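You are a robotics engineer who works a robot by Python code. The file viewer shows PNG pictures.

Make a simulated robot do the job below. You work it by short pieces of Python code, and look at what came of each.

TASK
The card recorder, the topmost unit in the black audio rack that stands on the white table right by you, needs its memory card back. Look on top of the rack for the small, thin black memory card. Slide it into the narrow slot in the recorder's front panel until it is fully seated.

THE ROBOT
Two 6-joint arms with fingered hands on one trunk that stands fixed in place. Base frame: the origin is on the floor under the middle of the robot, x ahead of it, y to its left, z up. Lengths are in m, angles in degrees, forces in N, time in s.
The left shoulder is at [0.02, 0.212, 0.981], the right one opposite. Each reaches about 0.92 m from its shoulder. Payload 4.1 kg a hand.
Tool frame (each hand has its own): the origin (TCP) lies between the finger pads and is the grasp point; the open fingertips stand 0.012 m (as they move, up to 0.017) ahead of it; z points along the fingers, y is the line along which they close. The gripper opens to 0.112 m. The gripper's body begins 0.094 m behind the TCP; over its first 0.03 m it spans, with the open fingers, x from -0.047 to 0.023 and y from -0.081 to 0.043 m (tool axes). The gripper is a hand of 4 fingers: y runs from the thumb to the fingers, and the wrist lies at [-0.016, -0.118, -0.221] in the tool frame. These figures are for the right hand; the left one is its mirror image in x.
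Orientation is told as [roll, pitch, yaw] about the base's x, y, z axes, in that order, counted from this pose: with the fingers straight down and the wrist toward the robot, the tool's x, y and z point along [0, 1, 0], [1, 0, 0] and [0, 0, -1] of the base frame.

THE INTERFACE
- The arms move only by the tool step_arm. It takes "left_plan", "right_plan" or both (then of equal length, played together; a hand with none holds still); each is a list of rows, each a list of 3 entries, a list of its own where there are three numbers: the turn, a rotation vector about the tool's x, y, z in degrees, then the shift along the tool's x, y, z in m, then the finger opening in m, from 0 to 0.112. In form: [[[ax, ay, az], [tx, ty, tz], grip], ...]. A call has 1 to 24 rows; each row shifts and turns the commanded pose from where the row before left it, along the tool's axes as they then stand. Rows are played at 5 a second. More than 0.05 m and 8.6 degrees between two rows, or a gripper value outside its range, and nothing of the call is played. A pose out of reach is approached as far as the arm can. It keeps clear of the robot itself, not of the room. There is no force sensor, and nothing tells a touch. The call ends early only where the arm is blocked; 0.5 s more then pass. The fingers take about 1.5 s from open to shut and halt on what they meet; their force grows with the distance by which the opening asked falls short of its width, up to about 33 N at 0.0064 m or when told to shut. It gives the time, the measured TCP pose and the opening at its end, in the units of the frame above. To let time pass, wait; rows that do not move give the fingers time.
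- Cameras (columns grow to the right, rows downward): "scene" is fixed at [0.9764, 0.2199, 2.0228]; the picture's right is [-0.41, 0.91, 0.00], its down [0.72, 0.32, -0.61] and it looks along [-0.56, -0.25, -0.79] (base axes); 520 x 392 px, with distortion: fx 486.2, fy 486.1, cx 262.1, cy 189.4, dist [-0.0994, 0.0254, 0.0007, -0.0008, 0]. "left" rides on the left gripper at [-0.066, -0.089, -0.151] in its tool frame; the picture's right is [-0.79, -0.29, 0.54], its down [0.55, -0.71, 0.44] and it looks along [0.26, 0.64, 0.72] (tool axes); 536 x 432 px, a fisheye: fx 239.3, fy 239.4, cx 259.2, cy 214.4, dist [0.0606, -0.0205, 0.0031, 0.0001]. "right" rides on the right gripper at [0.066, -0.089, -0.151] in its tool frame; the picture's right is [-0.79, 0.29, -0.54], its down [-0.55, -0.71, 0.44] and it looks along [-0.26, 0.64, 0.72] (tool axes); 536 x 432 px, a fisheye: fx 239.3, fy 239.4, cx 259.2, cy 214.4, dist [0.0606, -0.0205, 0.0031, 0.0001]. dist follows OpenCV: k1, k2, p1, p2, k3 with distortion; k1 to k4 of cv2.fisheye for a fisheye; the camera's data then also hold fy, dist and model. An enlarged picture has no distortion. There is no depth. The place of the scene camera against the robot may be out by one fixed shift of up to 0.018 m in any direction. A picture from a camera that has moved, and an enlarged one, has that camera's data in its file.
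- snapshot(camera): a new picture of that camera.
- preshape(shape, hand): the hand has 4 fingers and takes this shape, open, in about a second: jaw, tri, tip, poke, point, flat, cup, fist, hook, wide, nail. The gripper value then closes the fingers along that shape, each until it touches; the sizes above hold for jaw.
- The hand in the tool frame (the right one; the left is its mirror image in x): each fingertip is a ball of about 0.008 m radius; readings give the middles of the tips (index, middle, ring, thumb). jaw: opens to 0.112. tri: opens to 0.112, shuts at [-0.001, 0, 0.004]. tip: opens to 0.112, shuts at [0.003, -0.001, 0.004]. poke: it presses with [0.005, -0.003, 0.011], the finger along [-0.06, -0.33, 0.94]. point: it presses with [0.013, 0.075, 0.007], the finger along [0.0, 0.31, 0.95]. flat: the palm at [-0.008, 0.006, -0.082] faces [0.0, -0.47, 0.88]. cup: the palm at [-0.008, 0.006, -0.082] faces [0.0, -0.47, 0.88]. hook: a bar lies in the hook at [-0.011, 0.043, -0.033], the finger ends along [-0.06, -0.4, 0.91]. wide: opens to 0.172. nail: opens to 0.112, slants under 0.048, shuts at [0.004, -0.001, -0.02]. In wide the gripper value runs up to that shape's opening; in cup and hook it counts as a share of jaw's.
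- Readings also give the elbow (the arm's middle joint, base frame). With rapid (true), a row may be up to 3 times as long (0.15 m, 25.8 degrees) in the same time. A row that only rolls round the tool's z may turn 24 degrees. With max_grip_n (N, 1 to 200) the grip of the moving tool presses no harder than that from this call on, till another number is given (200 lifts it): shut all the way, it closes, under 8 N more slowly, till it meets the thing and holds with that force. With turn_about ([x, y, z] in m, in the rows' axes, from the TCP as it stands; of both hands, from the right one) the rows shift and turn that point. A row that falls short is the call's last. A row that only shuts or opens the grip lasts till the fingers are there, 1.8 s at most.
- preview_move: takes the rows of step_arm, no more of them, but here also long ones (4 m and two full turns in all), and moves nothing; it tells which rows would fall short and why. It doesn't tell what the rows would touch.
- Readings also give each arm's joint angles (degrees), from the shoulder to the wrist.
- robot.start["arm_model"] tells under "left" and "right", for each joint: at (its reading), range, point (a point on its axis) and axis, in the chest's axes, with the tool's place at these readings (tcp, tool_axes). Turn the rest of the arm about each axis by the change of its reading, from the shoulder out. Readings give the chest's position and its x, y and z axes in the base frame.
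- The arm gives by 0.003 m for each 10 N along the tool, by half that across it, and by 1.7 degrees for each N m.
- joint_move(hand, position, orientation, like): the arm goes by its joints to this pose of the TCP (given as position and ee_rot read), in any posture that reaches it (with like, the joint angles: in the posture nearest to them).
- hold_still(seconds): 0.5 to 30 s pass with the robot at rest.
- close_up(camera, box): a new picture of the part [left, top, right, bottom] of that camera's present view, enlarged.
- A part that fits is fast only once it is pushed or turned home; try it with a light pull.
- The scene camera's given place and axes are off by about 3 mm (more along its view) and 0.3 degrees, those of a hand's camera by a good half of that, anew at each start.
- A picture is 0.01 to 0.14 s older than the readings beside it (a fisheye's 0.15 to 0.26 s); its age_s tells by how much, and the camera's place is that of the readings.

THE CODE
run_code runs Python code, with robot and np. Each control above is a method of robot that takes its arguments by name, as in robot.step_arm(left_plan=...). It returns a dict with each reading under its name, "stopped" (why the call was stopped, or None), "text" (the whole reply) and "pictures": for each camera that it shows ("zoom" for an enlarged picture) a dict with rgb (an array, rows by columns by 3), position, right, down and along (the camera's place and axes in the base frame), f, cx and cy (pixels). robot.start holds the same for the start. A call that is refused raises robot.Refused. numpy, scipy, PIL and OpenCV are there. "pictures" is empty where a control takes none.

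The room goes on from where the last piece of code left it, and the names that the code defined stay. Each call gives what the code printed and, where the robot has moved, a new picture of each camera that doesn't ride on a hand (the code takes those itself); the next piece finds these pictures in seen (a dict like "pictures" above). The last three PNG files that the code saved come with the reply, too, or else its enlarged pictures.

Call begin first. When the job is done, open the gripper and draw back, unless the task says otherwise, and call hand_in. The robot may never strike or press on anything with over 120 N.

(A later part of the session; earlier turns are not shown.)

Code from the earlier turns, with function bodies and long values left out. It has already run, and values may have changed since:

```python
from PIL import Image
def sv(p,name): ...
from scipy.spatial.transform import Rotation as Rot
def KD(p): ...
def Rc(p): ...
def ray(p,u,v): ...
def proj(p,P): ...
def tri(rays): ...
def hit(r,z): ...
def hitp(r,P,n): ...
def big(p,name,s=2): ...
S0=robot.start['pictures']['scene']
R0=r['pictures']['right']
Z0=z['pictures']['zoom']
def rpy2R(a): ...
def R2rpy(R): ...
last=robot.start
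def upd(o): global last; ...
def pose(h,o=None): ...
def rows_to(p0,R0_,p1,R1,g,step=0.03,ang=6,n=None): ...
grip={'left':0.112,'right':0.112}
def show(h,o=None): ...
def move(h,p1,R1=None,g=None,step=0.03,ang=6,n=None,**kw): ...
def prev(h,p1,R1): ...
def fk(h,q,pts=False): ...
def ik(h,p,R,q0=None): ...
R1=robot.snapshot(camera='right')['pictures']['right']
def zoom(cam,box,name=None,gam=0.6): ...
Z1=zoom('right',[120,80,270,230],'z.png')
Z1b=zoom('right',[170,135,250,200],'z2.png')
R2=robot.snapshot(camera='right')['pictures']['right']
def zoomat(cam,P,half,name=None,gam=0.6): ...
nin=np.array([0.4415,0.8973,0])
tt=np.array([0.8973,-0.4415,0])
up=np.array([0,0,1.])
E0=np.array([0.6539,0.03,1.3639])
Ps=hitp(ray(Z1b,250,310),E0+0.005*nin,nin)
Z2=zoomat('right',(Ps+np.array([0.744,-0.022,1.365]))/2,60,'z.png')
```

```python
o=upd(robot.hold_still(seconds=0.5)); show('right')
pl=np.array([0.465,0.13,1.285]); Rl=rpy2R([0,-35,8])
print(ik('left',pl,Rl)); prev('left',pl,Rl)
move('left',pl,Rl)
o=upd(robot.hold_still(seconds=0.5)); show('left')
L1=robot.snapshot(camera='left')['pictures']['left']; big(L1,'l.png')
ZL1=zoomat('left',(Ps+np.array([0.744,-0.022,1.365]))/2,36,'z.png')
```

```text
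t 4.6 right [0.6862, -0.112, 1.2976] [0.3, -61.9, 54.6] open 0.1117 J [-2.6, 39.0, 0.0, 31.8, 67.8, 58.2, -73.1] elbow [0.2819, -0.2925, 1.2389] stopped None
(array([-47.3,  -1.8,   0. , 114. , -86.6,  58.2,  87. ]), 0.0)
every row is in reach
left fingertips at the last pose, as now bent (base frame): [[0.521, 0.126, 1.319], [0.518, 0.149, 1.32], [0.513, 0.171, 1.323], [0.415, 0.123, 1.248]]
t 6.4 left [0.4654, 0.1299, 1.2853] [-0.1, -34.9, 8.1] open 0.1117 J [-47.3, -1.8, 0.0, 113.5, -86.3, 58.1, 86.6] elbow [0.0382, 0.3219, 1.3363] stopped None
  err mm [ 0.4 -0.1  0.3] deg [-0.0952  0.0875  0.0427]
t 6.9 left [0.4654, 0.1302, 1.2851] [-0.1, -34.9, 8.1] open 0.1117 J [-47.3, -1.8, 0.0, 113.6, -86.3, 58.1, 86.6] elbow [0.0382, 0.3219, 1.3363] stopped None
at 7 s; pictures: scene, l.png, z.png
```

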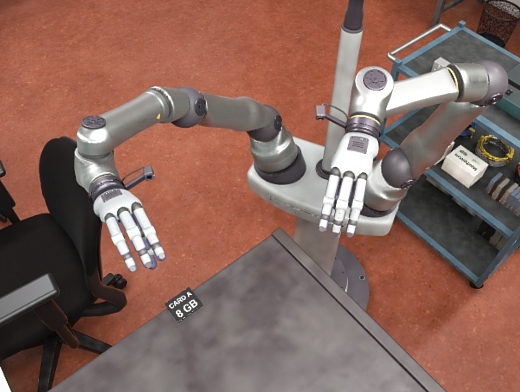

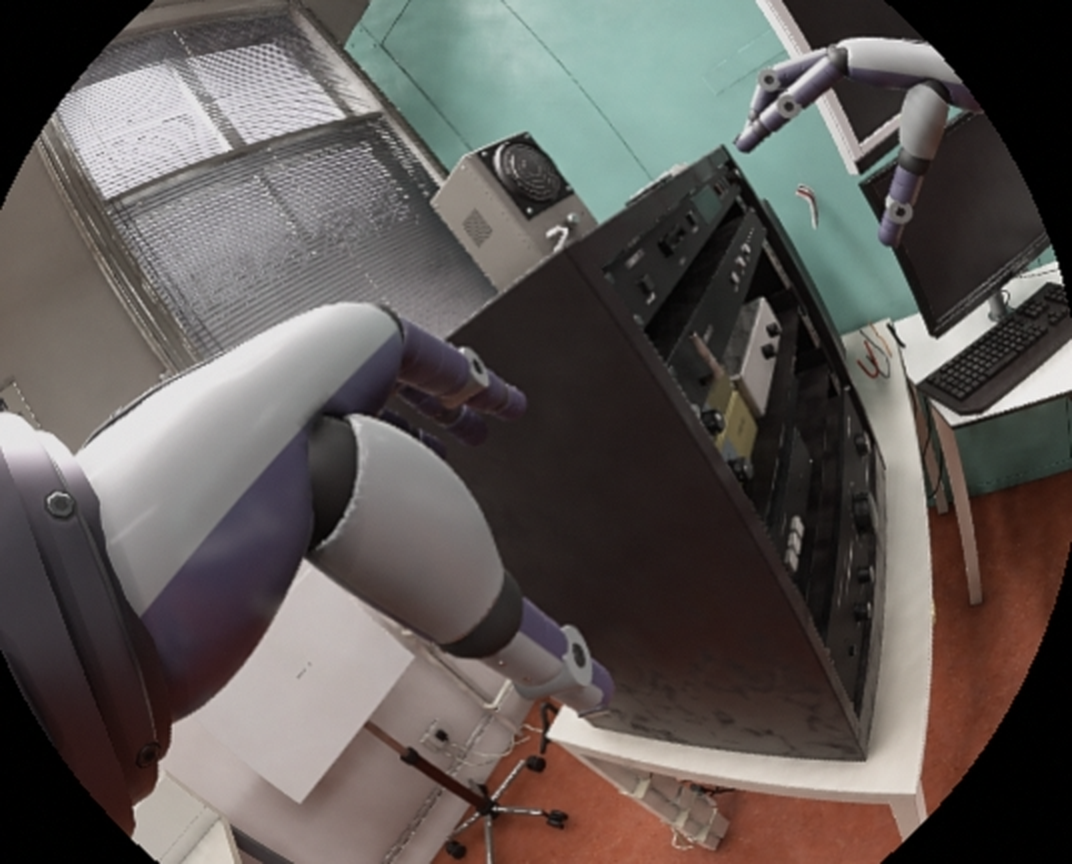

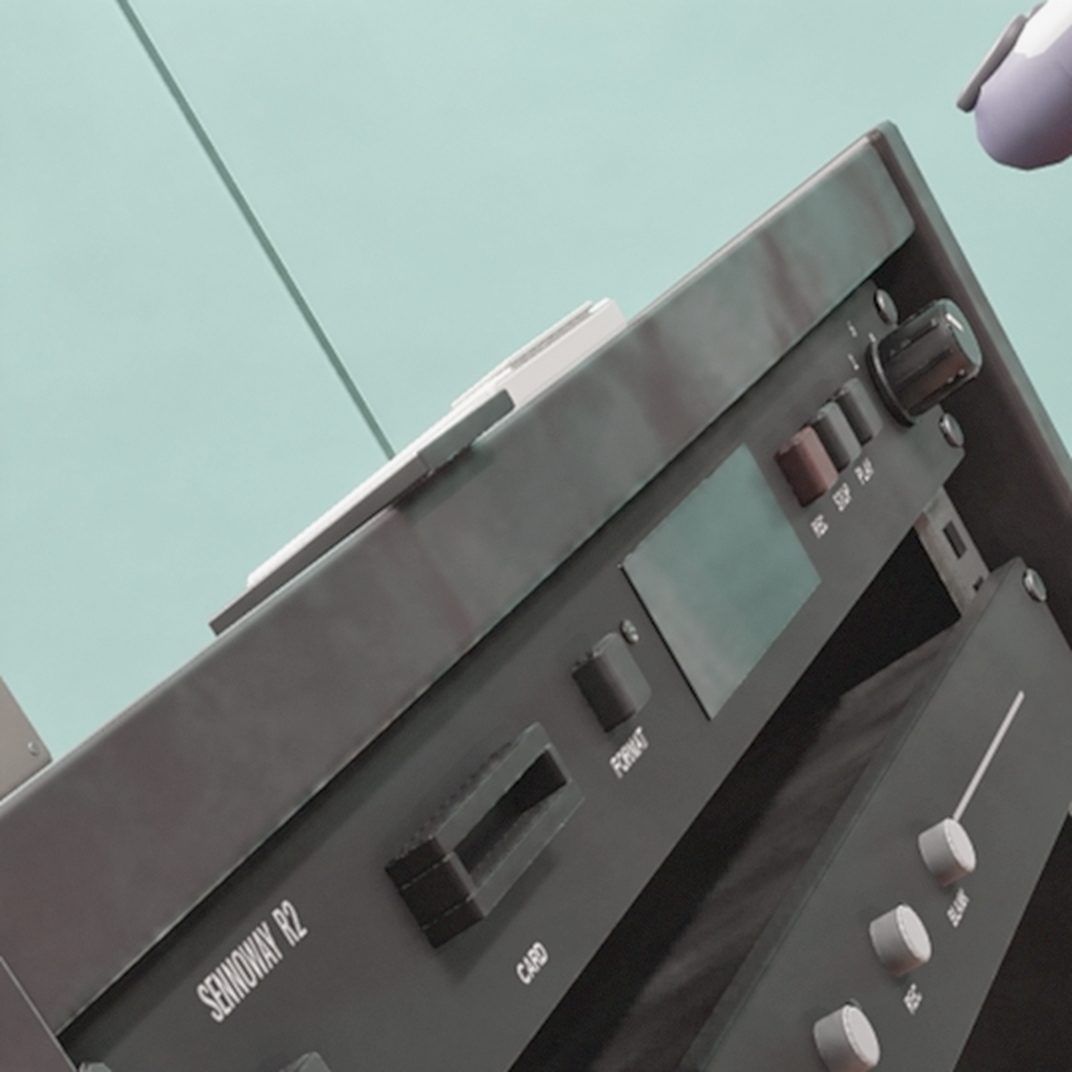

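```python
def r2(p,u,v): return ray(p,(u+.5)/2-.5,(v+.5)/2-.5)
def loc(P): P=np.array(P)-E0; return np.array([P@tt,P@nin,P[2]])*1000
def wor(s,d,z): return E0+(s*tt+d*nin+z*up)/1000
obs={'bTL':[(Z1b,347,457),(Z2,208,478),(ZL1,436,833)],'bTR':[(Z1b,695,705),(Z2,516,684),(ZL1,540,722)],
'bBR':[(Z1b,637,784),(Z2,470,753),(ZL1,585,798)],'bBL':[(Z1b,293,548),(Z2,157,559),(ZL1,485,914)],
'cTL':[(Z1b,836,405),(Z2,626,414),(ZL1,419,455)],'cTR':[(Z1,950,708),(Z2,839,577),(ZL1,507,389)],
'cBL':[(Z1b,821,425),(Z2,614,429),(ZL1,429,473)],'cBR':[(Z2,829,590),(ZL1,515,405)],
'led':[(Z1b,1066,995),(Z2,856,930),(ZL1,630,631)],
'edge':[(Z1b,803,428),(Z2,600,436)]}
for k,v in obs.items():
    P,e=tri([r2(*a) for a in v]); print(k,P,loc(P).round(1),np.round(np.array(e)*1000,2))
for nm,sc,oo in [('cTL',(257,130),obs['cTL']),('cTR',(138,211),obs['cTR']),('backL',(326,214),[(ZL1,209,622)])]:
    P,e=tri([r2(*a) for a in oo]+[ray(Z0,*sc)]); print(nm,P,loc(P).round(1),np.round(np.array(e)*1000,2))
for pit in [-90,-100,-80]:
  for yaw in [64,60,55,50,45]:
    for nm,P in [('card',wor(104,-8,1.6)),('slot',wor(62,-30,-38)),('slotin',wor(62,-8,-38))]:
        print(pit,yaw,nm,ik('right',P,rpy2R([0,pit,yaw]),[-10,45,0,50,130,50,-140]),ik('right',P,rpy2R([0,pit,yaw]),[-10,45,0,50,-50,-50,40]))
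```

```text
bTL [0.6874 0.0161 1.3279] [ 36.2   2.3 -36. ] [2.73 2.73 0.26]
bTR [ 0.7351 -0.0063  1.3284] [ 88.9   3.3 -35.5] [3.36 2.75 0.64]
bBR [ 0.7348 -0.0063  1.316 ] [ 88.6   3.2 -47.9] [3.15 2.4  0.76]
bBL [0.6884 0.0161 1.3154] [ 37.1   2.7 -48.5] [2.76 2.94 0.31]
cTL [ 0.7221 -0.0088  1.3681] [78.3 -4.7  4.2] [3.46 2.2  1.3 ]
cTR [ 0.7597 -0.0274  1.3684] [120.3  -4.8   4.5] [4.   2.58 1.46]
cBL [ 0.722  -0.0087  1.3652] [78.2 -4.6  1.3] [3.22 2.17 1.08]
cBR [ 0.7603 -0.0272  1.3639] [120.7  -4.4   0. ] [0.57 0.57]
led [ 0.8042 -0.0324  1.3268] [162.4  10.4 -37.1] [3.82 2.55 1.3 ]
edge [0.7517 0.024  1.3728] [90.4 37.8  8.9] [1.52 1.52]
cTL [ 0.7234 -0.0094  1.3682] [79.8 -4.6  4.3] [3.78 2.46 1.45 3.01]
cTR [ 0.7616 -0.028   1.3687] [122.3  -4.5   4.8] [4.37 2.89 1.77 3.59]
backL [0.7409 0.0217 1.3675] [81.7 31.   3.6] [1. 1.]
-90 64 card (array([ -7.3,  62.1,   0. ,   2. ,  96.1,  50.3, -80.8]), 24.18) (array([ -9.5,  63. ,   0. ,  23.5, -68.4, -56. ,  72. ]), 14.85)
-90 64 slot (array([ -4.1,  52. ,   0. ,  29.4, 106.6,  62.9, -98.8]), 0.0) (array([ -8.7,  48.1,   0. ,  60.4, -60.9, -69.3,  51.9]), 0.0)
-90 64 slotin (array([ -5.9,  56. ,   0. ,  22. , 104.8,  60.3, -95.7]), 0.0) (array([-10.3,  51.2,   0. ,  55.2, -60.9, -67. ,  53. ]), 0.0)
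-90 60 card (array([ -7.7,  61.9,   0. ,   2. ,  95.1,  48.8, -82.3]), 16.25) (array([ -9.8,  62.8,   0. ,  23.5, -68.4, -54.4,  70. ]), 6.8)
-90 60 slot (array([  -4.4,   48.2,    0. ,   38.1,  109.9,   61. , -107. ]), 0.0) (array([ -9.8,  45. ,   0. ,  66.6, -57. , -67.6,  45.2]), 0.0)
-90 60 slotin (array([  -6.2,   51.4,    0. ,   32.6,  108.8,   58.6, -105.2]), 0.0) (array([-11.5,  47.9,   0. ,  62.1, -56.6, -65.4,  45.8]), 0.0)
-90 55 card (array([ -8.3,  61.6,   0. ,   2. ,  94. ,  46.8, -84.3]), 6.39) (array([-11. ,  56.5,   0. ,  36.9, -62.4, -54.1,  58.1]), 0.0)
-90 55 slot (array([  -5. ,   44.5,    0. ,   46.6,  114.3,   58.6, -116.3]), 0.0) (array([-11.5,  41.9,   0. ,  72.7, -51.6, -65.5,  37.3]), 0.0)
-90 55 slotin (array([  -6.7,   47.4,    0. ,   42.1,  113.8,   56.3, -115.3]), 0.0) (array([-13.1,  44.6,   0. ,  68.6, -51. , -63.4,  37.4]), 0.0)
-90 50 card (array([ -8.4,  55.9,   0. ,  14.9, 100.6,  45.2, -96.8]), 0.0) (array([-13. ,  50.3,   0. ,  49.7, -54.1, -52.9,  45. ]), 0.0)
-90 50 slot (array([  -5.6,   41.6,    0. ,   53.7,  119.3,   56.5, -125.4]), 0.0) (array([-13.3,  39.4,   0. ,  77.5, -45.8, -63.5,  29.5]), 0.0)
-90 50 slotin (array([  -7.4,   44.3,    0. ,   49.6,  119.2,   54.3, -125. ]), 0.0) (array([-15. ,  42. ,   0. ,  73.6, -45. , -61.6,  29.3]), 0.0)
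-90 45 card (array([  -8.7,   50.2,    0. ,   28.7,  110.1,   43.2, -112.2]), 0.0) (array([-15. ,  46.6,   0. ,  56.9, -46.7, -51.1,  34.4]), 0.0)
-90 45 slot (array([  -6.4,   39.3,    0. ,   59.8,  125. ,   54.8, -134.5]), 0.0) (array([-15.4,  37.4,   0. ,  81.2, -39.5, -61.9,  21.8]), 0.0)
-90 45 slotin (array([  -8.2,   41.9,    0. ,   56. ,  125.3,   52.7, -134.6]), 0.0) (array([-17. ,  40. ,   0. ,  77.5, -38.5, -60. ,  21.4]), 0.0)
-100 64 card (array([ -6.3,  65.7,   0. ,   2. , 110.6,  51.8, -91.4]), 22.04) (array([-11. ,  66.5,   0. ,  22.4, -56.7, -59.4,  64.1]), 13.57)
-100 64 slot (array([  -3.5,   55.1,    0. ,   32.3,  119.7,   68.3, -109.1]), 0.0) (array([-10.1,  51.7,   0. ,  60.1, -51.5, -76.7,  46. ]), 0.0)
-100 64 slotin (array([  -5.2,   59.2,    0. ,   24.7,  118.6,   65.1, -106.7]), 0.0) (array([-11.6,  55. ,   0. ,  54.3, -51.2, -74. ,  46.9]), 0.0)
-100 60 card (array([ -6.6,  65.6,   0. ,   2. , 110.6,  50.6, -94.1]), 14.82) (array([-11.3,  66.4,   0. ,  22.3, -56.1, -58.4,  61.1]), 6.3)
-100 60 slot (array([  -3.8,   51.9,    0. ,   40. ,  122.5,   67.8, -116.8]), 0.0) (array([-11. ,  49. ,   0. ,  65.5, -48.4, -75.9,  39.7]), 0.0)
-100 60 slotin (array([  -5.5,   55.3,    0. ,   34.1,  121.9,   65. , -115.4]), 0.0) (array([-12.6,  52.1,   0. ,  60.5, -47.9, -73.5,  40.3]), 0.0)
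-100 55 card (array([ -7. ,  65.6,   0. ,   2. , 110.9,  49.1, -97.7]), 5.88) (array([-12.2,  60.8,   0. ,  34.4, -51.2, -60. ,  50.2]), 0.0)
-100 55 slot (array([  -4.3,   48.7,    0. ,   47.8,  126.1,   67.1, -125.6]), 0.0) (array([-12.4,  46.3,   0. ,  71.1, -44.2, -75. ,  32.4]), 0.0)
-100 55 slotin (array([  -6. ,   51.7,    0. ,   42.8,  126. ,   64.5, -124.9]), 0.0) (array([-14. ,  49.1,   0. ,  66.5, -43.6, -72.8,  32.6]), 0.0)
-100 50 card (array([  -7. ,   60.2,    0. ,   15.1,  117.7,   50.4, -110.8]), 0.0) (array([-13.8,  54.9,   0. ,  46.9, -44.8, -60.9,  38.4]), 0.0)
-100 50 slot (array([  -5. ,   46.1,    0. ,   54.3,  130.1,   66.4, -134. ]), 0.0) (array([-13.9,  44.1,   0. ,  75.5, -39.7, -74.1,  25.3]), 0.0)
-100 50 slotin (array([  -6.7,   49. ,    0. ,   49.8,  130.3,   64. , -133.8]), 0.0) (array([-15.5,  46.8,   0. ,  71.2, -38.9, -72. ,  25.2]), 0.0)
-100 45 card (array([  -7.4,   54.7,    0. ,   28.8,  125.5,   51.4, -125.1]), 0.0) (array([-15.4,  51.4,   0. ,  53.9, -39.2, -60.6,  29.1]), 0.0)
-100 45 slot (array([  -5.7,   44.1,    0. ,   59.9,  134.4,   66. , -142.2]), 0.0) (array([-15.5,  42.3,   0. ,  79.1, -34.9, -73.4,  18.4]), 0.0)
-100 45 slotin (array([  -7.5,   46.8,    0. ,   55.8,  134.9,   63.8, -142.4]), 0.0) (array([-17.1,  45. ,   0. ,  74.9, -34. , -71.4,  18.1]), 0.0)
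-80 64 card (array([ -9. ,  58.9,   0. ,   2. ,  81.5,  49.9, -70.7]), 30.13) (array([ -8.6,  59.6,   0. ,  24.5, -80.4, -53. ,  80.4]), 20.35)
-80 64 slot (array([ -5.8,  51.4,   0. ,  21.2,  90.1,  59.8, -83.7]), 0.0) (array([ -7.6,  46.3,   0. ,  56.6, -72.9, -62.6,  61.8]), 0.0)
-80 64 slotin (array([ -7.8,  56.9,   0. ,  10.7,  86.3,  58. , -77.8]), 0.0) (array([ -9.2,  49.6,   0. ,  51.1, -73.4, -60.5,  63.5]), 0.0)
-80 60 card (array([ -9.7,  58.6,   0. ,   2. ,  79.5,  48.2, -70.9]), 21.91) (array([ -9. ,  59.3,   0. ,  24.5, -81.1, -51.1,  79.4]), 12.0)
-80 60 slot (array([ -6.2,  46.4,   0. ,  32.3,  93.7,  56. , -92.6]), 0.0) (array([ -8.9,  42.6,   0. ,  64. , -68.2, -59.6,  54.4]), 0.0)
-80 60 slotin (array([ -8.1,  49.9,   0. ,  26.4,  91.6,  54. , -89.8]), 0.0) (array([-10.5,  45.5,   0. ,  59.6, -68.3, -57.6,  55.4]), 0.0)
-80 55 card (array([-10.6,  58.2,   0. ,   2. ,  76.7,  45.9, -71. ]), 11.73) (array([ -9.4,  58.8,   0. ,  24.5, -82. , -48.5,  78.2]), 1.66)
-80 55 slot (array([  -6.8,   42. ,    0. ,   41.9,   98.2,   51.5, -101.8]), 0.0) (array([-10.8,  38.9,   0. ,  71.1, -61.8, -56. ,  45.7]), 0.0)
-80 55 slotin (array([  -8.7,   44.9,    0. ,   37.4,   96.8,   49.4, -100.1]), 0.0) (array([-12.5,  41.6,   0. ,  67.2, -61.5, -54. ,  46.1]), 0.0)
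-80 50 card (array([-11.6,  57.9,   0. ,   2. ,  73.6,  43.5, -70.7]), 1.72) (array([-12. ,  48.6,   0. ,  46.2, -69. , -45. ,  58.5]), 0.0)
-80 50 slot (array([  -7.6,   38.6,    0. ,   49.5,  103.4,   47.2, -110.8]), 0.0) (array([-13. ,  36. ,   0. ,  76.5, -54.6, -52.7,  37.1]), 0.0)
-80 50 slotin (array([  -9.5,   41.4,    0. ,   45.5,  102.6,   45.1, -109.7]), 0.0) (array([-14.7,  38.7,   0. ,  72.9, -53.9, -50.8,  37. ]), 0.0)
-80 45 card (array([-11.8,  48.7,   0. ,  22.3,  85.1,  37.2, -88.9]), 0.0) (array([-14.5,  44.1,   0. ,  55.3, -59.2, -41.3,  45.7]), 0.0)
-80 45 slot (array([  -8.4,   36. ,    0. ,   55.9,  109.9,   43.5, -120.4]), 0.0) (array([-15.4,  33.8,   0. ,  80.5, -46.6, -49.6,  28.3]), 0.0)
-80 45 slotin (array([ -10.2,   38.7,    0. ,   52.2,  109.5,   41.4, -119.8]), 0.0) (array([-17.1,  36.4,   0. ,  77. , -45.6, -47.8,  27.8]), 0.0)
at 7 s; pictures: none, as the robot has not moved
```

```python
move('right',np.array([0.56,-0.26,1.32]),rpy2R([0,-70,35]))
o=upd(robot.hold_still(seconds=0.5)); show('right')
qa=np.array(last['right_joint angles'])
qb,e=ik('right',np.array([0.58,-0.24,1.34]),rpy2R([0,-80,35]),[-10,45,0,80,-50,-50,40]); print(qb,e)
for a in np.linspace(0,1,9):
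    p,R=fk('right',qa+(qb-qa)*a); print(p,loc(p).round(0),loc(p+R@np.array([0,0.07,0.01])).round(0))
```

```text
t 8.7 right [0.5614, -0.2599, 1.3204] [0.9, -70.1, 34.3] open 0.1117 J [14.9, 6.3, 0.0, 80.6, 93.9, 53.0, -105.9] elbow [0.0934, -0.3548, 1.3199] stopped None
  err mm [1.4 0.1 0.4] deg [0.3095 0.0923 0.146 ]
t 9.2 right [0.5626, -0.2594, 1.3203] [0.9, -70.0, 34.6] open 0.1117 J [14.8, 6.4, 0.0, 80.4, 93.8, 52.9, -105.8] elbow [0.0944, -0.357, 1.3167] stopped None
[  5.3   8.    0.  106.8 -54.  -59.9  32.5] 0.0
[ 0.5623 -0.2598  1.3205] [  46. -301.  -43.] [  62. -271.   19.]
[ 0.5786 -0.2944  1.2268] [  76. -324. -137.] [ 113. -289.  -88.]
[ 0.5848 -0.3495  1.1649] [ 106. -371. -199.] [ 157. -339. -162.]
[ 0.5907 -0.4089  1.1437] [ 137. -422. -220.] [ 195. -398. -186.]
[ 0.6021 -0.4522  1.1626] [ 166. -456. -201.] [ 223. -440. -162.]
[ 0.6179 -0.4604  1.2109] [ 184. -456. -153.] [ 233. -443. -103.]
[ 0.629  -0.4229  1.2697] [ 178. -417.  -94.] [ 214. -404.  -35.]
[ 0.6209 -0.3431  1.3179] [ 135. -349.  -46.] [ 157. -333.   19.]
[ 0.5802 -0.2403  1.3396] [  53. -275.  -24.] [  64. -256.   43.]
at 9 s; pictures: scene
```

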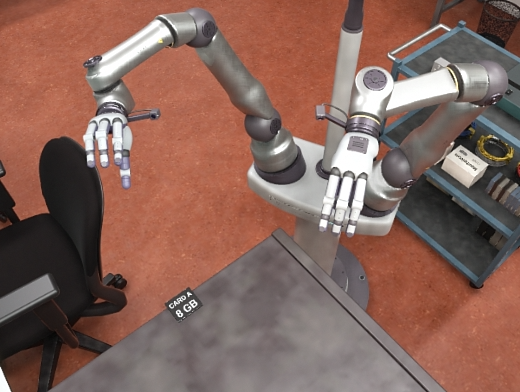

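```python
for zz in [0.8,0.9,1.0,1.1]: 
    P=hit(ray(S0,62,137),zz); print(P,proj(R0,P)*2)
move('right',np.array([0.55,-0.25,1.42]),rpy2R([0,-75,35]))
qa=np.array(last['right_joint angles'])
qb,e=ik('right',np.array([0.56,-0.24,1.43]),rpy2R([0,-80,35]),[-10,45,0,80,-50,-50,40]); print(qb,e)
for a in np.linspace(0,1,9):
    p,R=fk('right',qa+(qb-qa)*a); print(p,loc(p).round(0),loc(p+R@np.array([0,0.07,0.01])).round(0))
```

```text
[ 0.1893 -0.9093  0.8   ] [696.6942 894.6112]
[ 0.2537 -0.817   0.9   ] [724.3871 865.4156]
[ 0.318  -0.7246  1.    ] [761.0451 822.8979]
[ 0.3824 -0.6323  1.1   ] [810.2603 757.4999]
t 10.3 right [0.5481, -0.2525, 1.4204] [-0.7, -74.6, 35.5] open 0.1117 J [7.8, 4.5, 0.0, 67.8, 86.3, 46.6, -91.3] elbow [0.0864, -0.3475, 1.3214] stopped None
  err mm [-1.9 -2.5  0.4] deg [-0.3807  0.2207 -0.1755]
[  1.6   4.1   0.   95.9 -60.5 -48.8  45.5] 0.0
[ 0.5482 -0.2522  1.4222] [  30. -300.   58.] [  43. -275.  123.]
[ 0.5781 -0.2958  1.3487] [  76. -326.  -15.] [ 109. -298.   41.]
[ 0.5941 -0.3518  1.3034] [ 115. -369.  -60.] [ 161. -346.  -12.]
[ 0.6022 -0.4054  1.2922] [ 146. -414.  -72.] [ 196. -399.  -24.]
[ 0.6071 -0.4404  1.3128] [ 166. -443.  -51.] [ 213. -435.    1.]
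[ 0.6102 -0.4427  1.3544] [ 169. -443.  -10.] [ 209. -438.   49.]
[ 0.6082 -0.4055  1.3994] [ 151. -411.   35.] [ 180. -404.  100.]
[ 0.5942 -0.3328  1.4291] [ 107. -352.   65.] [ 125. -340.  132.]
[ 0.5604 -0.2403  1.4295] [  35. -284.   66.] [  46. -265.  133.]
at 10 s; pictures: scene
```

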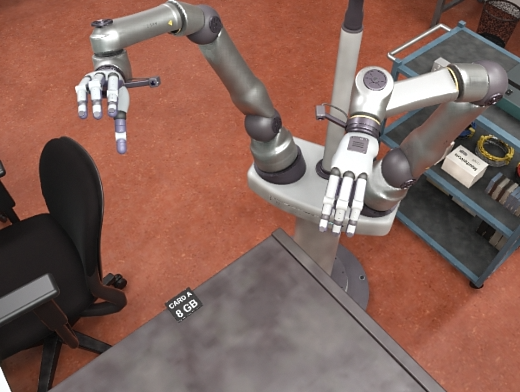

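```python
o=upd(robot.joint_move(hand='right',position=[0.56,-0.24,1.43],orientation=[0,-80,35],like=[float(x) for x in qb])); print(o['text'])
o=upd(robot.hold_still(seconds=0.5)); show('right')
cmd={'right':(np.array([0.56,-0.24,1.43]),rpy2R([0,-80,35])),'left':(pl.copy(),Rl.copy())}
```

```text
clock: 14.3
left_position: [0.4651, 0.1297, 1.2861]
left_ee_rot: [-0.1, -34.9, 8.1]
left_opening: 0.1117
left_shape: jaw
left_fingertips: [[-0.0116, 0.0631, 0.0038], [0.0112, 0.0641, 0.0037], [0.0341, 0.0639, 0.0004], [-0.0003, -0.0637, 0.0018]]
left_joint angles: [-47.3, -1.8, 0.0, 113.5, -86.2, 58.1, 86.5]
left_elbow: [0.0382, 0.3219, 1.3363]
right_position: [0.5597, -0.2415, 1.4306]
right_ee_rot: [-0.1, -80.1, 35.1]
right_opening: 0.1117
right_shape: jaw
right_fingertips: [[0.0115, 0.0629, 0.0042], [-0.0107, 0.0637, 0.004], [-0.0339, 0.0644, 0.0], [0.0002, -0.0647, 0.002]]
right_joint angles: [1.6, 4.1, 0.0, 95.8, -60.6, -49.0, 45.6]
right_elbow: [0.0839, -0.3396, 1.3267]
chest position: [0.0001, 0.0006, 0.9812]
chest axes: [[1.0, 0.0, -0.0001], [0.0, 1.0, 0.0001], [0.0001, -0.0001, 1.0]]
t 14.8 right [0.5596, -0.2411, 1.4309] [-0.1, -80.1, 35.3] open 0.1117 J [1.6, 4.1, 0.0, 95.8, -60.5, -49.0, 45.6] elbow [0.0839, -0.3396, 1.3267] stopped None
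at 15 s; pictures: scene
```

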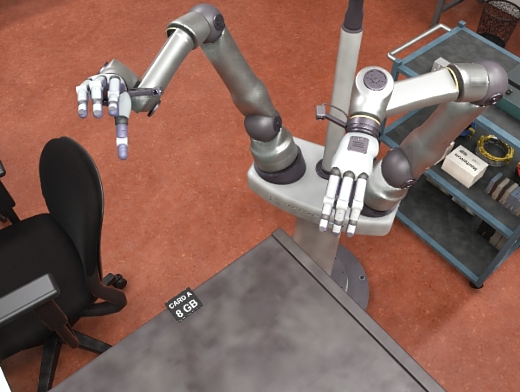

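```python
def move(h,p1,R1=None,g=None,step=0.03,ang=6,n=None,hold=0.5,**kw):
    p0,R0_=cmd[h]; p1=np.array(p1,float)
    if R1 is None: R1=R0_
    if g is not None: grip[h]=g
    rows=rows_to(p0,R0_,p1,R1,grip[h],step,ang,n)
    for i in range(0,len(rows),24):
        o=upd(robot.step_arm(**{h+'_plan':rows[i:i+24]},**kw))
        if o['stopped']: print('STOP',o['text']); break
    cmd[h]=(p1.copy(),R1.copy())
    if hold: upd(robot.hold_still(seconds=hold))
    show(h)
    p,R=pose(h)
    print('  loc',loc(p).round(1),'err mm (s,d,z)',(loc(p)-loc(p1)).round(1),'deg',Rot.from_matrix(R@R1.T).as_rotvec(degrees=True).round(2))
    if o['stopped']: cmd[h]=(p,R)
    return o
mid=wor(82,0,-18)
move('right',wor(60,-90,90),rpy2R([0,-50,40]))
A1=zoomat('right',mid,50,'a1.png')
move('right',wor(130,-80,-10),rpy2R([0,-75,45]))
A2=zoomat('right',mid,60,'a2.png')
move('right',wor(100,-70,-70),rpy2R([0,-90,50]))
A3=zoomat('right',mid,60,'a3.png')
```

```text
t 17.1 right [0.6465, -0.1104, 1.448] [-0.9, -56.1, 39.8] open 0.1117 J [-7.5, 34.7, 0.0, 27.5, -136.9, -47.6, 126.1] elbow [0.2608, -0.2824, 1.2584] stopped None
  loc [  55.3 -129.2   84.1] err mm (s,d,z) [ -4.7 -39.2  -5.9] deg [ 3.5  -5.03 -0.92]
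t 19.3 right [0.7191, -0.1268, 1.3543] [-4.3, -80.9, 48.4] open 0.1117 J [-4.7, 35.5, 0.0, 67.9, -60.9, -51.9, 45.5] elbow [0.2652, -0.2891, 1.2512] stopped None
  loc [ 127.7 -111.9   -9.6] err mm (s,d,z) [ -2.3 -31.9   0.4] deg [ 3.68 -4.7  -0.81]
t 20.8 right [0.7034, -0.0994, 1.2947] [-168.7, -83.8, -142.3] open 0.1117 J [-4.8, 41.9, 0.0, 78.3, -47.6, -76.5, 29.6] elbow [0.2913, -0.2756, 1.227] stopped None
  loc [101.5 -94.3 -69.2] err mm (s,d,z) [  1.5 -24.3   0.8] deg [ 3.83 -4.87 -1.  ]
at 21 s; pictures: scene, a1.png, a2.png, a3.png
```

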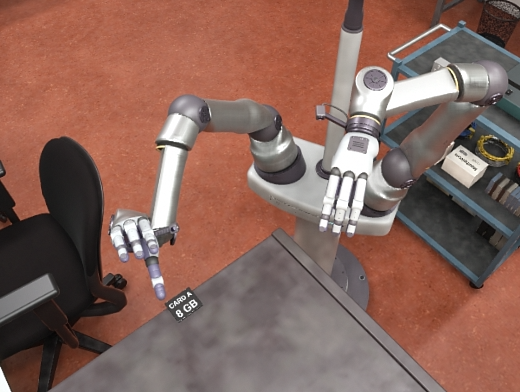

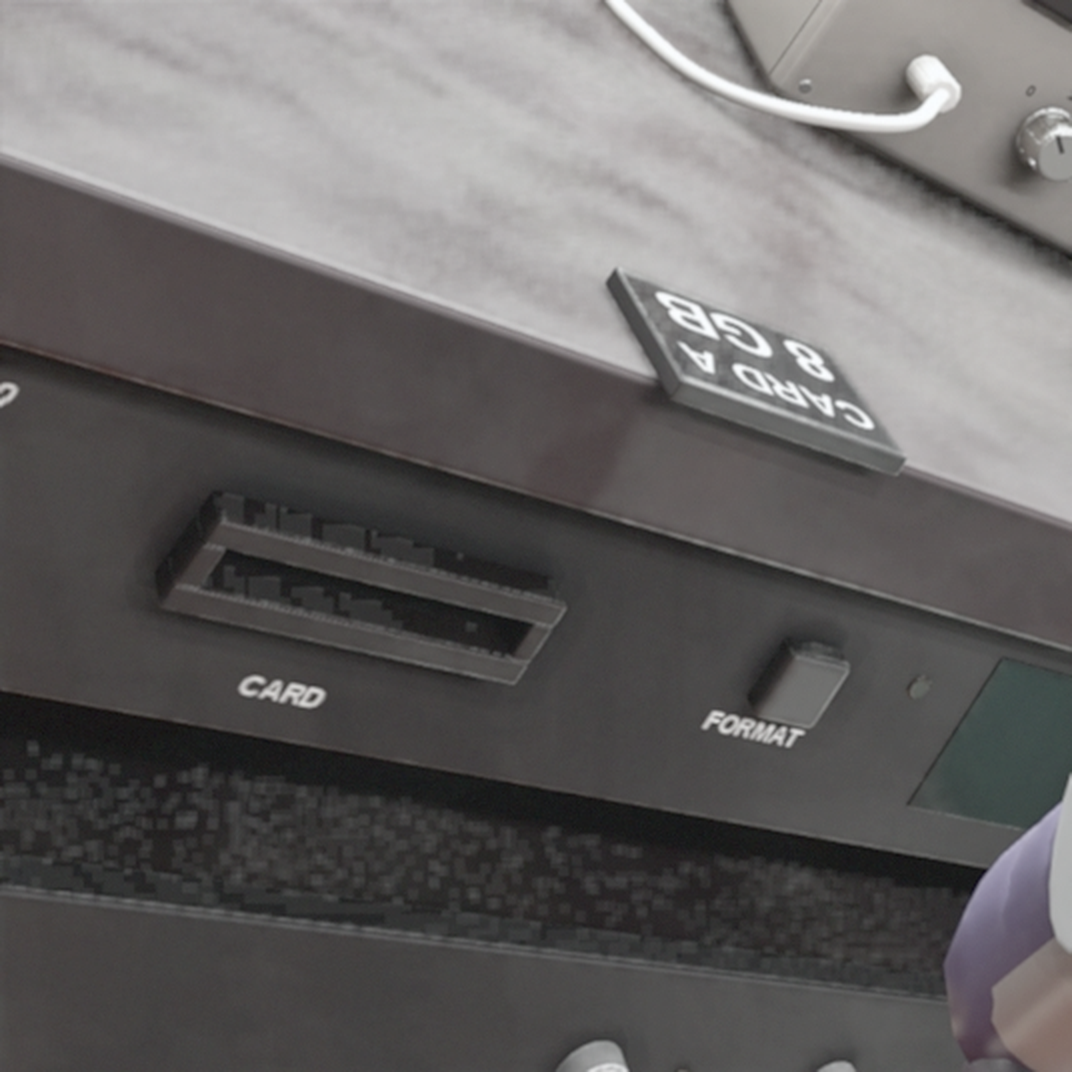

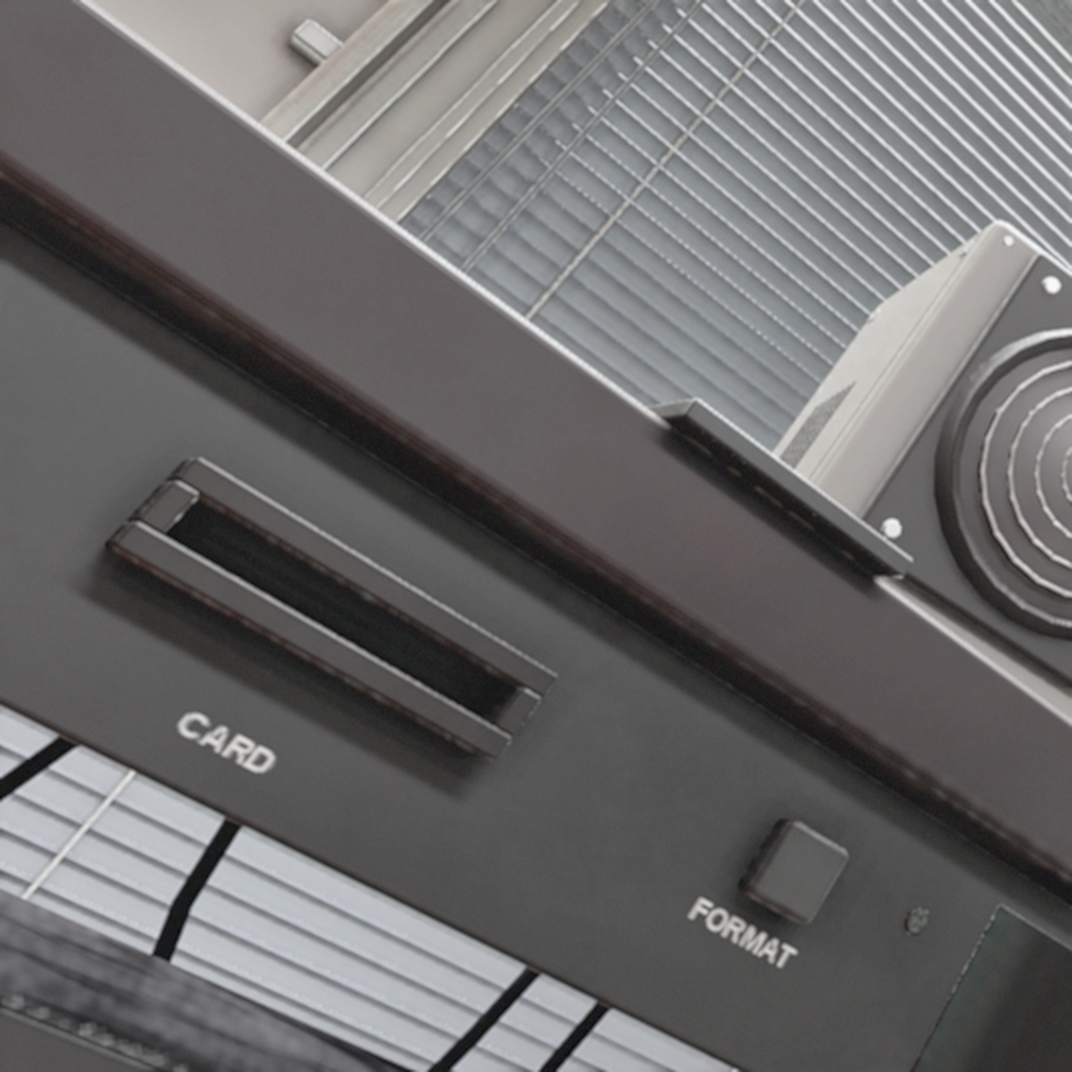

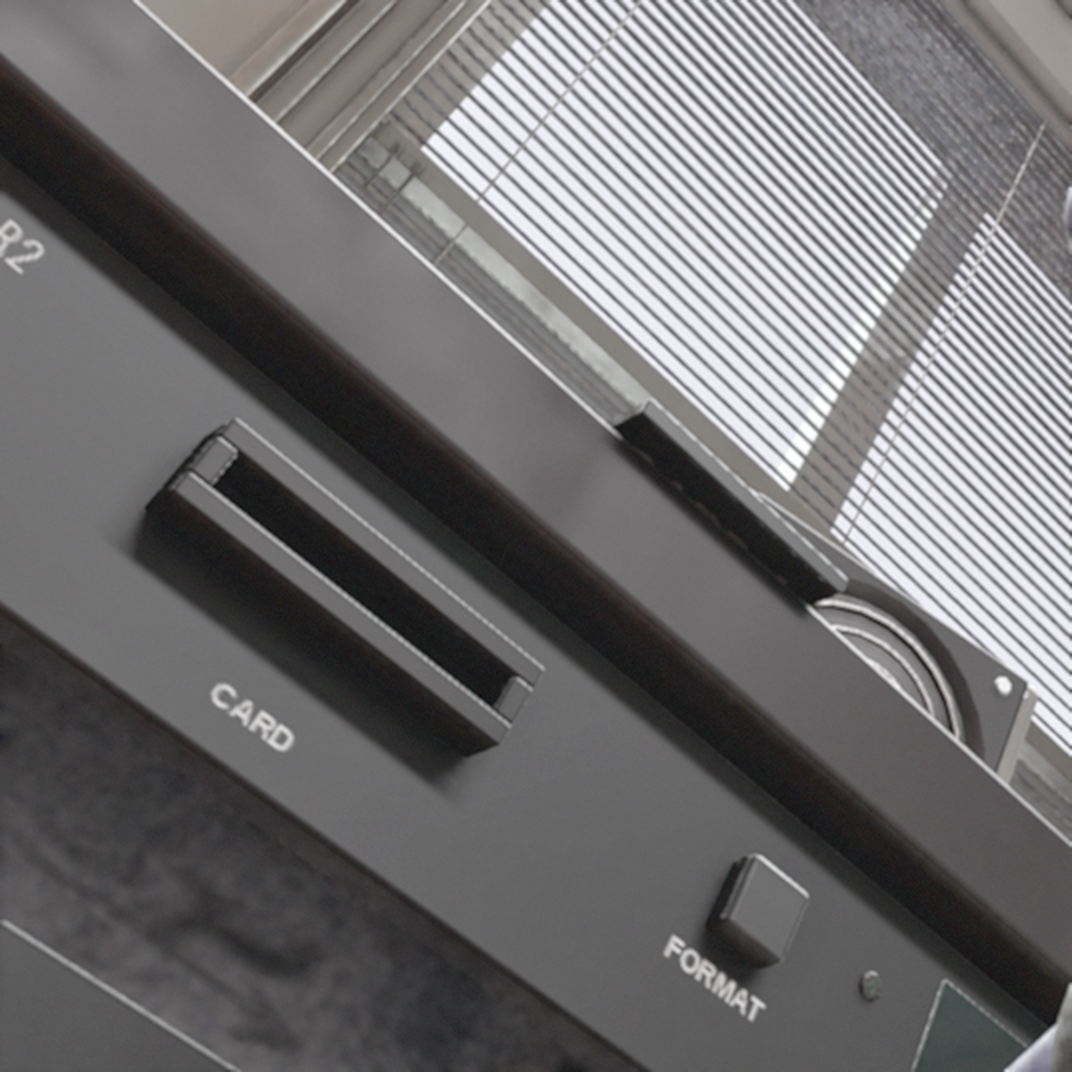

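```python
cmd['right']=pose('right')
def move(h,p1,R1=None,g=None,step=0.03,ang=6,n=None,hold=0.5,**kw):
    p0,R0_=cmd[h]; p1=np.array(p1,float)
    if R1 is None: R1=R0_
    gg=grip[h] if g is None else g
    rows=rows_to(p0,R0_,p1,R1,gg,step,ang,n)
    pv=rows if len(rows)<=24 else rows_to(p0,R0_,p1,R1,gg,n=24)
    t=robot.preview_move(**{h+'_plan':pv})['text']
    if 'every row is in reach' not in t: raise RuntimeError(t)
    grip[h]=gg
    for i in range(0,len(rows),24):
        o=upd(robot.step_arm(**{h+'_plan':rows[i:i+24]},**kw))
        if o['stopped']: print('STOP',o['text']); break
    cmd[h]=(p1.copy(),R1.copy())
    if hold: upd(robot.hold_still(seconds=hold))
    show(h)
    p,R=pose(h); ea=Rot.from_matrix(R@R1.T).as_rotvec(degrees=True)
    print('  loc',loc(p).round(1),'err mm (s,d,z)',(loc(p)-loc(p1)).round(1),'deg',ea.round(2))
    if o['stopped'] or np.linalg.norm(p-p1)>0.006 or np.linalg.norm(ea)>2:
        cmd[h]=(p,R); raise RuntimeError('off target: '+o['text'])
    return o
obs={'bTL':[(A1,223,522),(A2,199,457),(A3,236,419),(ZL1,436,833)],
'bTR':[(A1,568,606),(A2,558,678),(A3,545,668),(ZL1,540,722)],
'bBR':[(A1,513,684),(A2,499,757),(A3,499,743),(ZL1,585,798)],
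'bBL':[(A1,161,606),(A2,115,544),(A3,173,488),(ZL1,485,914)],
'cTL':[(A1,683,379),(A2,695,398),(A3,651,400),(ZL1,419,455)],
'cTR':[(A1,906,459),(A2,914,560),(A3,850,580),(ZL1,507,389)],
'cBL':[(A1,672,400),(A2,682,416),(A3,640,414),(ZL1,429,473)],
'cBR':[(A1,895,476),(A2,902,576),(A3,841,593),(ZL1,515,405)],
'led':[(A1,919,686),(A2,917,920),(A3,871,986),(ZL1,630,631)],
'disp':[(A1,1003,659),(A2,1000,906),(A3,946,981),(ZL1,622,565)],
'cbackL':[(A1,618,268),(ZL1,209,622)]}
for k,v in obs.items():
    P,e=tri([r2(*a) for a in v]); print(k,loc(P).round(1),np.round(np.array(e)*1000,2),end=' | ')
    if len(v)>3:
        P,e=tri([r2(*a) for a in v[:3]]); print(loc(P).round(1),np.round(np.array(e)*1000,2))
```

```text
bTL [ 37.4   2.5 -39.3] [1.49 1.64 0.62 3.19] | [ 37.2   1.7 -40.6] [0.31 0.79 0.54]
bTR [ 89.3   3.  -39.1] [1.42 1.85 0.6  2.94] | [ 88.8   1.8 -40.4] [0.29 1.   0.78]
bBR [ 89.1   2.8 -51.7] [1.85 1.51 0.55 3.07] | [ 88.5   1.2 -53. ] [0.36 0.92 0.61]
bBL [ 37.2   2.4 -51.8] [1.57 1.95 0.71 3.47] | [ 37.    1.5 -53.1] [0.38 1.01 0.71]
cTL [78.8 -4.7  0.6] [1.22 1.39 0.32 2.3 ] | [78.4 -5.7 -0.5] [0.23 0.69 0.52]
cTR [121.4  -4.9   0.8] [1.47 1.27 0.34 2.32] | [120.7  -6.3  -0.4] [0.3  0.66 0.45]
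cBL [78.8 -4.7 -2.4] [1.51 1.53 0.59 2.72] | [78.4 -5.9 -3.8] [0.29 0.71 0.72]
cBR [121.2  -4.8  -2.1] [1.66 1.49 0.42 2.74] | [120.4  -6.4  -3.5] [0.2  0.72 0.58]
led [163.7  10.5 -41.3] [1.51 1.49 0.44 2.84] | [162.8   9.1 -42.5] [0.16 0.67 0.59]
disp [177.   10.6 -32.7] [1.64 1.51 0.42 2.85] | [175.9   8.9 -33.9] [0.31 0.64 0.61]
cbackL [77.4 29.3  1.7] [1.73 1.73] |
at 21 s; pictures: none, as the robot has not moved
```

```python
move('right',wor(100,-65,0),rpy2R([0,-85,48]))
o=upd(robot.preshape(shape='tri',hand='right')); print(o['right_fingertips'],o['right_opening'])
move('right',cmd['right'][0],g=0.004,hold=1.0); print(last['right_fingertips'])
tri_o=last
B1=zoomat('left',wor(100,-75,0),50,'a1.png')
B2=zoomat('right',wor(100,-65,0),60,'a2.png')
B3=zoomat('scene',wor(100,-45,0),55,'a3.png')
```

```text
t 22.3 right [0.7184, -0.0739, 1.3635] [-2.1, -85.0, 50.1] open 0.1117 J [-9.2, 39.3, 0.0, 64.9, -57.0, -53.6, 43.9] elbow [0.278, -0.2624, 1.2468] stopped None
  loc [103.7 -64.8  -0.4] err mm (s,d,z) [ 3.7  0.3 -0.4] deg [-0.12 -0.14  0.01]
[[0.0115, 0.0629, 0.0042], [-0.0107, 0.0637, 0.004], [-0.0273, -0.0183, -0.0375], [0.0002, -0.0647, 0.002]] 0.1118
t 26.7 right [0.7185, -0.0739, 1.3633] [-2.1, -85.1, 50.2] open 0.0038 J [-9.2, 39.3, 0.0, 64.9, -57.0, -53.6, 43.9] elbow [0.278, -0.2624, 1.2468] stopped None
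  loc [103.8 -64.7  -0.6] err mm (s,d,z) [ 3.8  0.3 -0.6] deg [-0.04 -0.2   0.11]
[[0.0069, 0.0098, 0.0041], [-0.0108, 0.01, 0.0041], [-0.0264, -0.0211, -0.0459], [-0.0003, -0.0099, 0.0032]]
at 27 s; pictures: scene, a1.png, a2.png, a3.png
```

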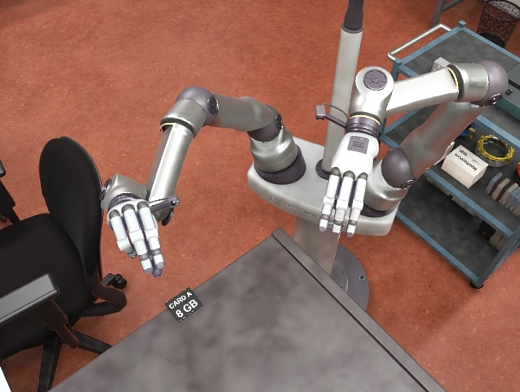

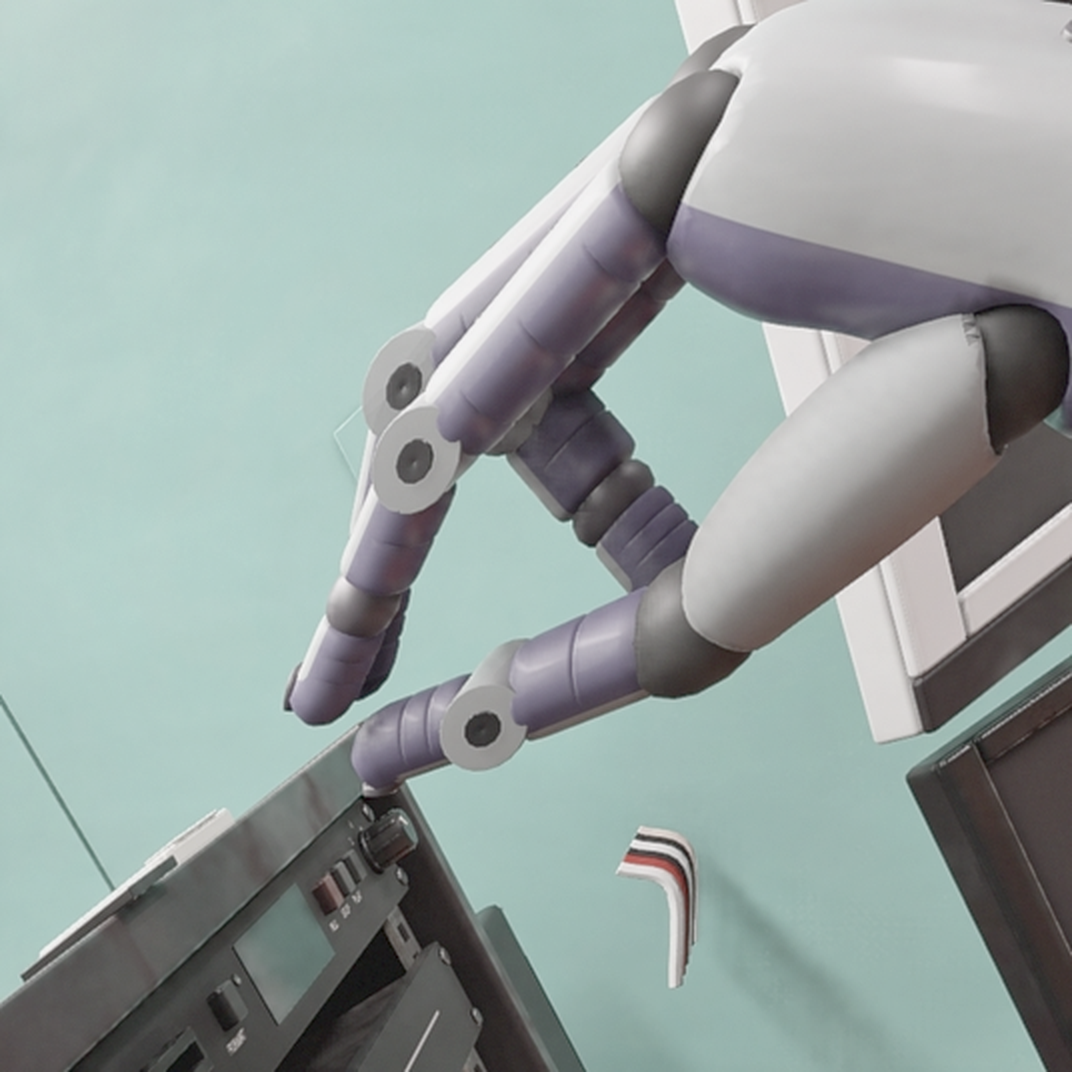

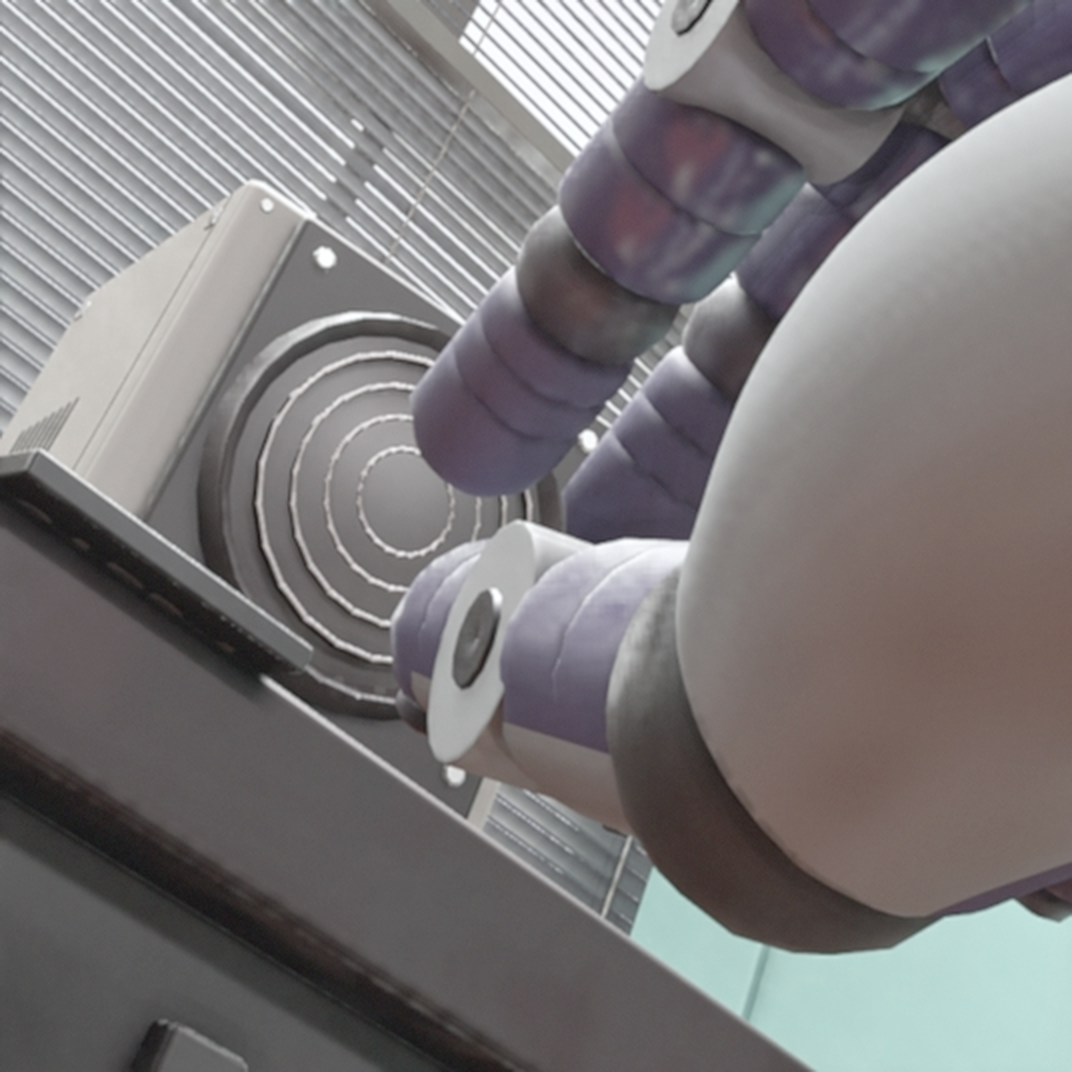

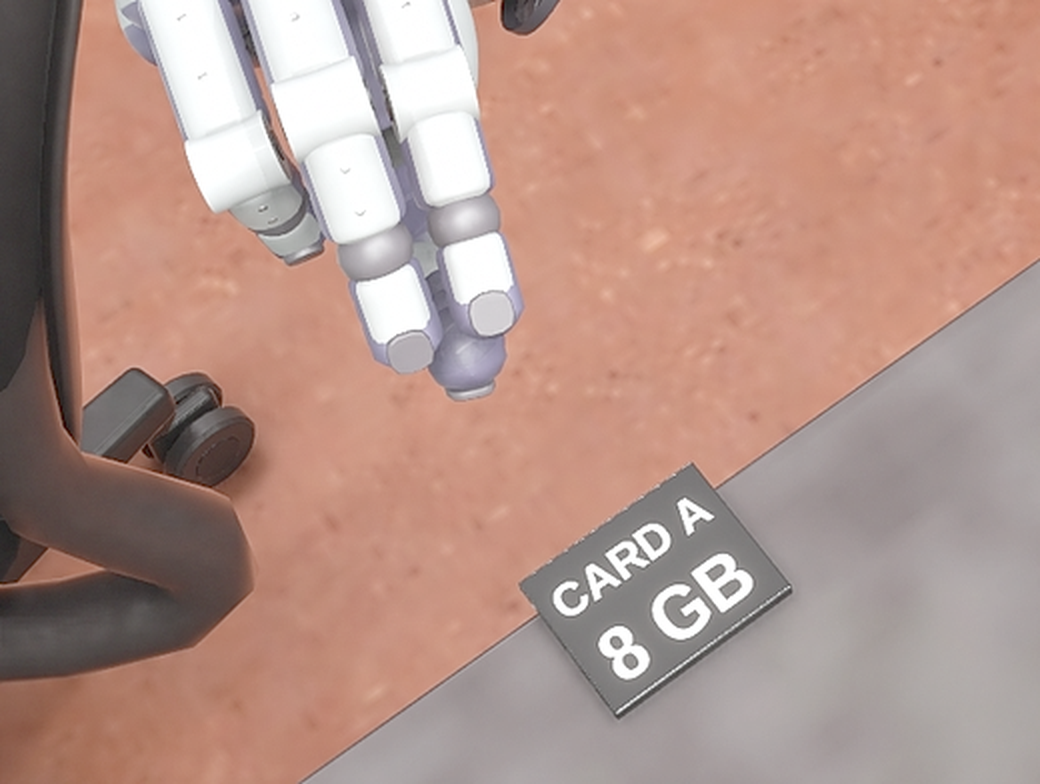

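```python
from PIL import ImageDraw
def tips(o=None,h='right'):
    o=o or last; p,R=pose(h,o); return [p+R@np.array(t) for t in o[h+'_fingertips']]
def draw(p,name,balls=[],polys=[],s=2,gam=0.6,crop=None):
    im=Image.fromarray((255*(p['rgb']/255.)**gam).astype(np.uint8)); im=im.resize((im.width*s,im.height*s),Image.LANCZOS); D=ImageDraw.Draw(im)
    f=lambda P: tuple((proj(p,P)+.5)*s-.5)
    for B in balls:
        v=B-p['position']; v/=np.linalg.norm(v); a=np.cross(v,[0.1,0.3,1]); a/=np.linalg.norm(a); b=np.cross(v,a)
        D.line([f(B+0.008*(a*np.cos(t)+b*np.sin(t))) for t in np.linspace(0,2*np.pi,40)],fill=(255,255,0))
        u=f(B); D.ellipse([u[0]-2,u[1]-2,u[0]+2,u[1]+2],fill=(255,255,0))
    for pl_ in polys: D.line([f(P) for P in pl_],fill=(0,255,0))
    if crop: im=im.crop(crop)
    im.save(name)
T=tips()
for t in T: print(loc(t).round(1))
B1=zoomat('left',wor(100,-40,-8),36)
draw(B1,'a1.png',[T[0],T[1],T[3]]);draw(B2,'a2.png',[T[0],T[1],T[3]]);draw(B3,'a3.png',[T[0],T[1],T[3]])
```

```text
[ 98.5 -58.1   8.8]
[115.5 -62.9   9. ]
[ 116.4 -117.6  -17.6]
[104.8 -62.5 -10.7]
at 27 s; pictures: a1.png, a2.png, a3.png
```

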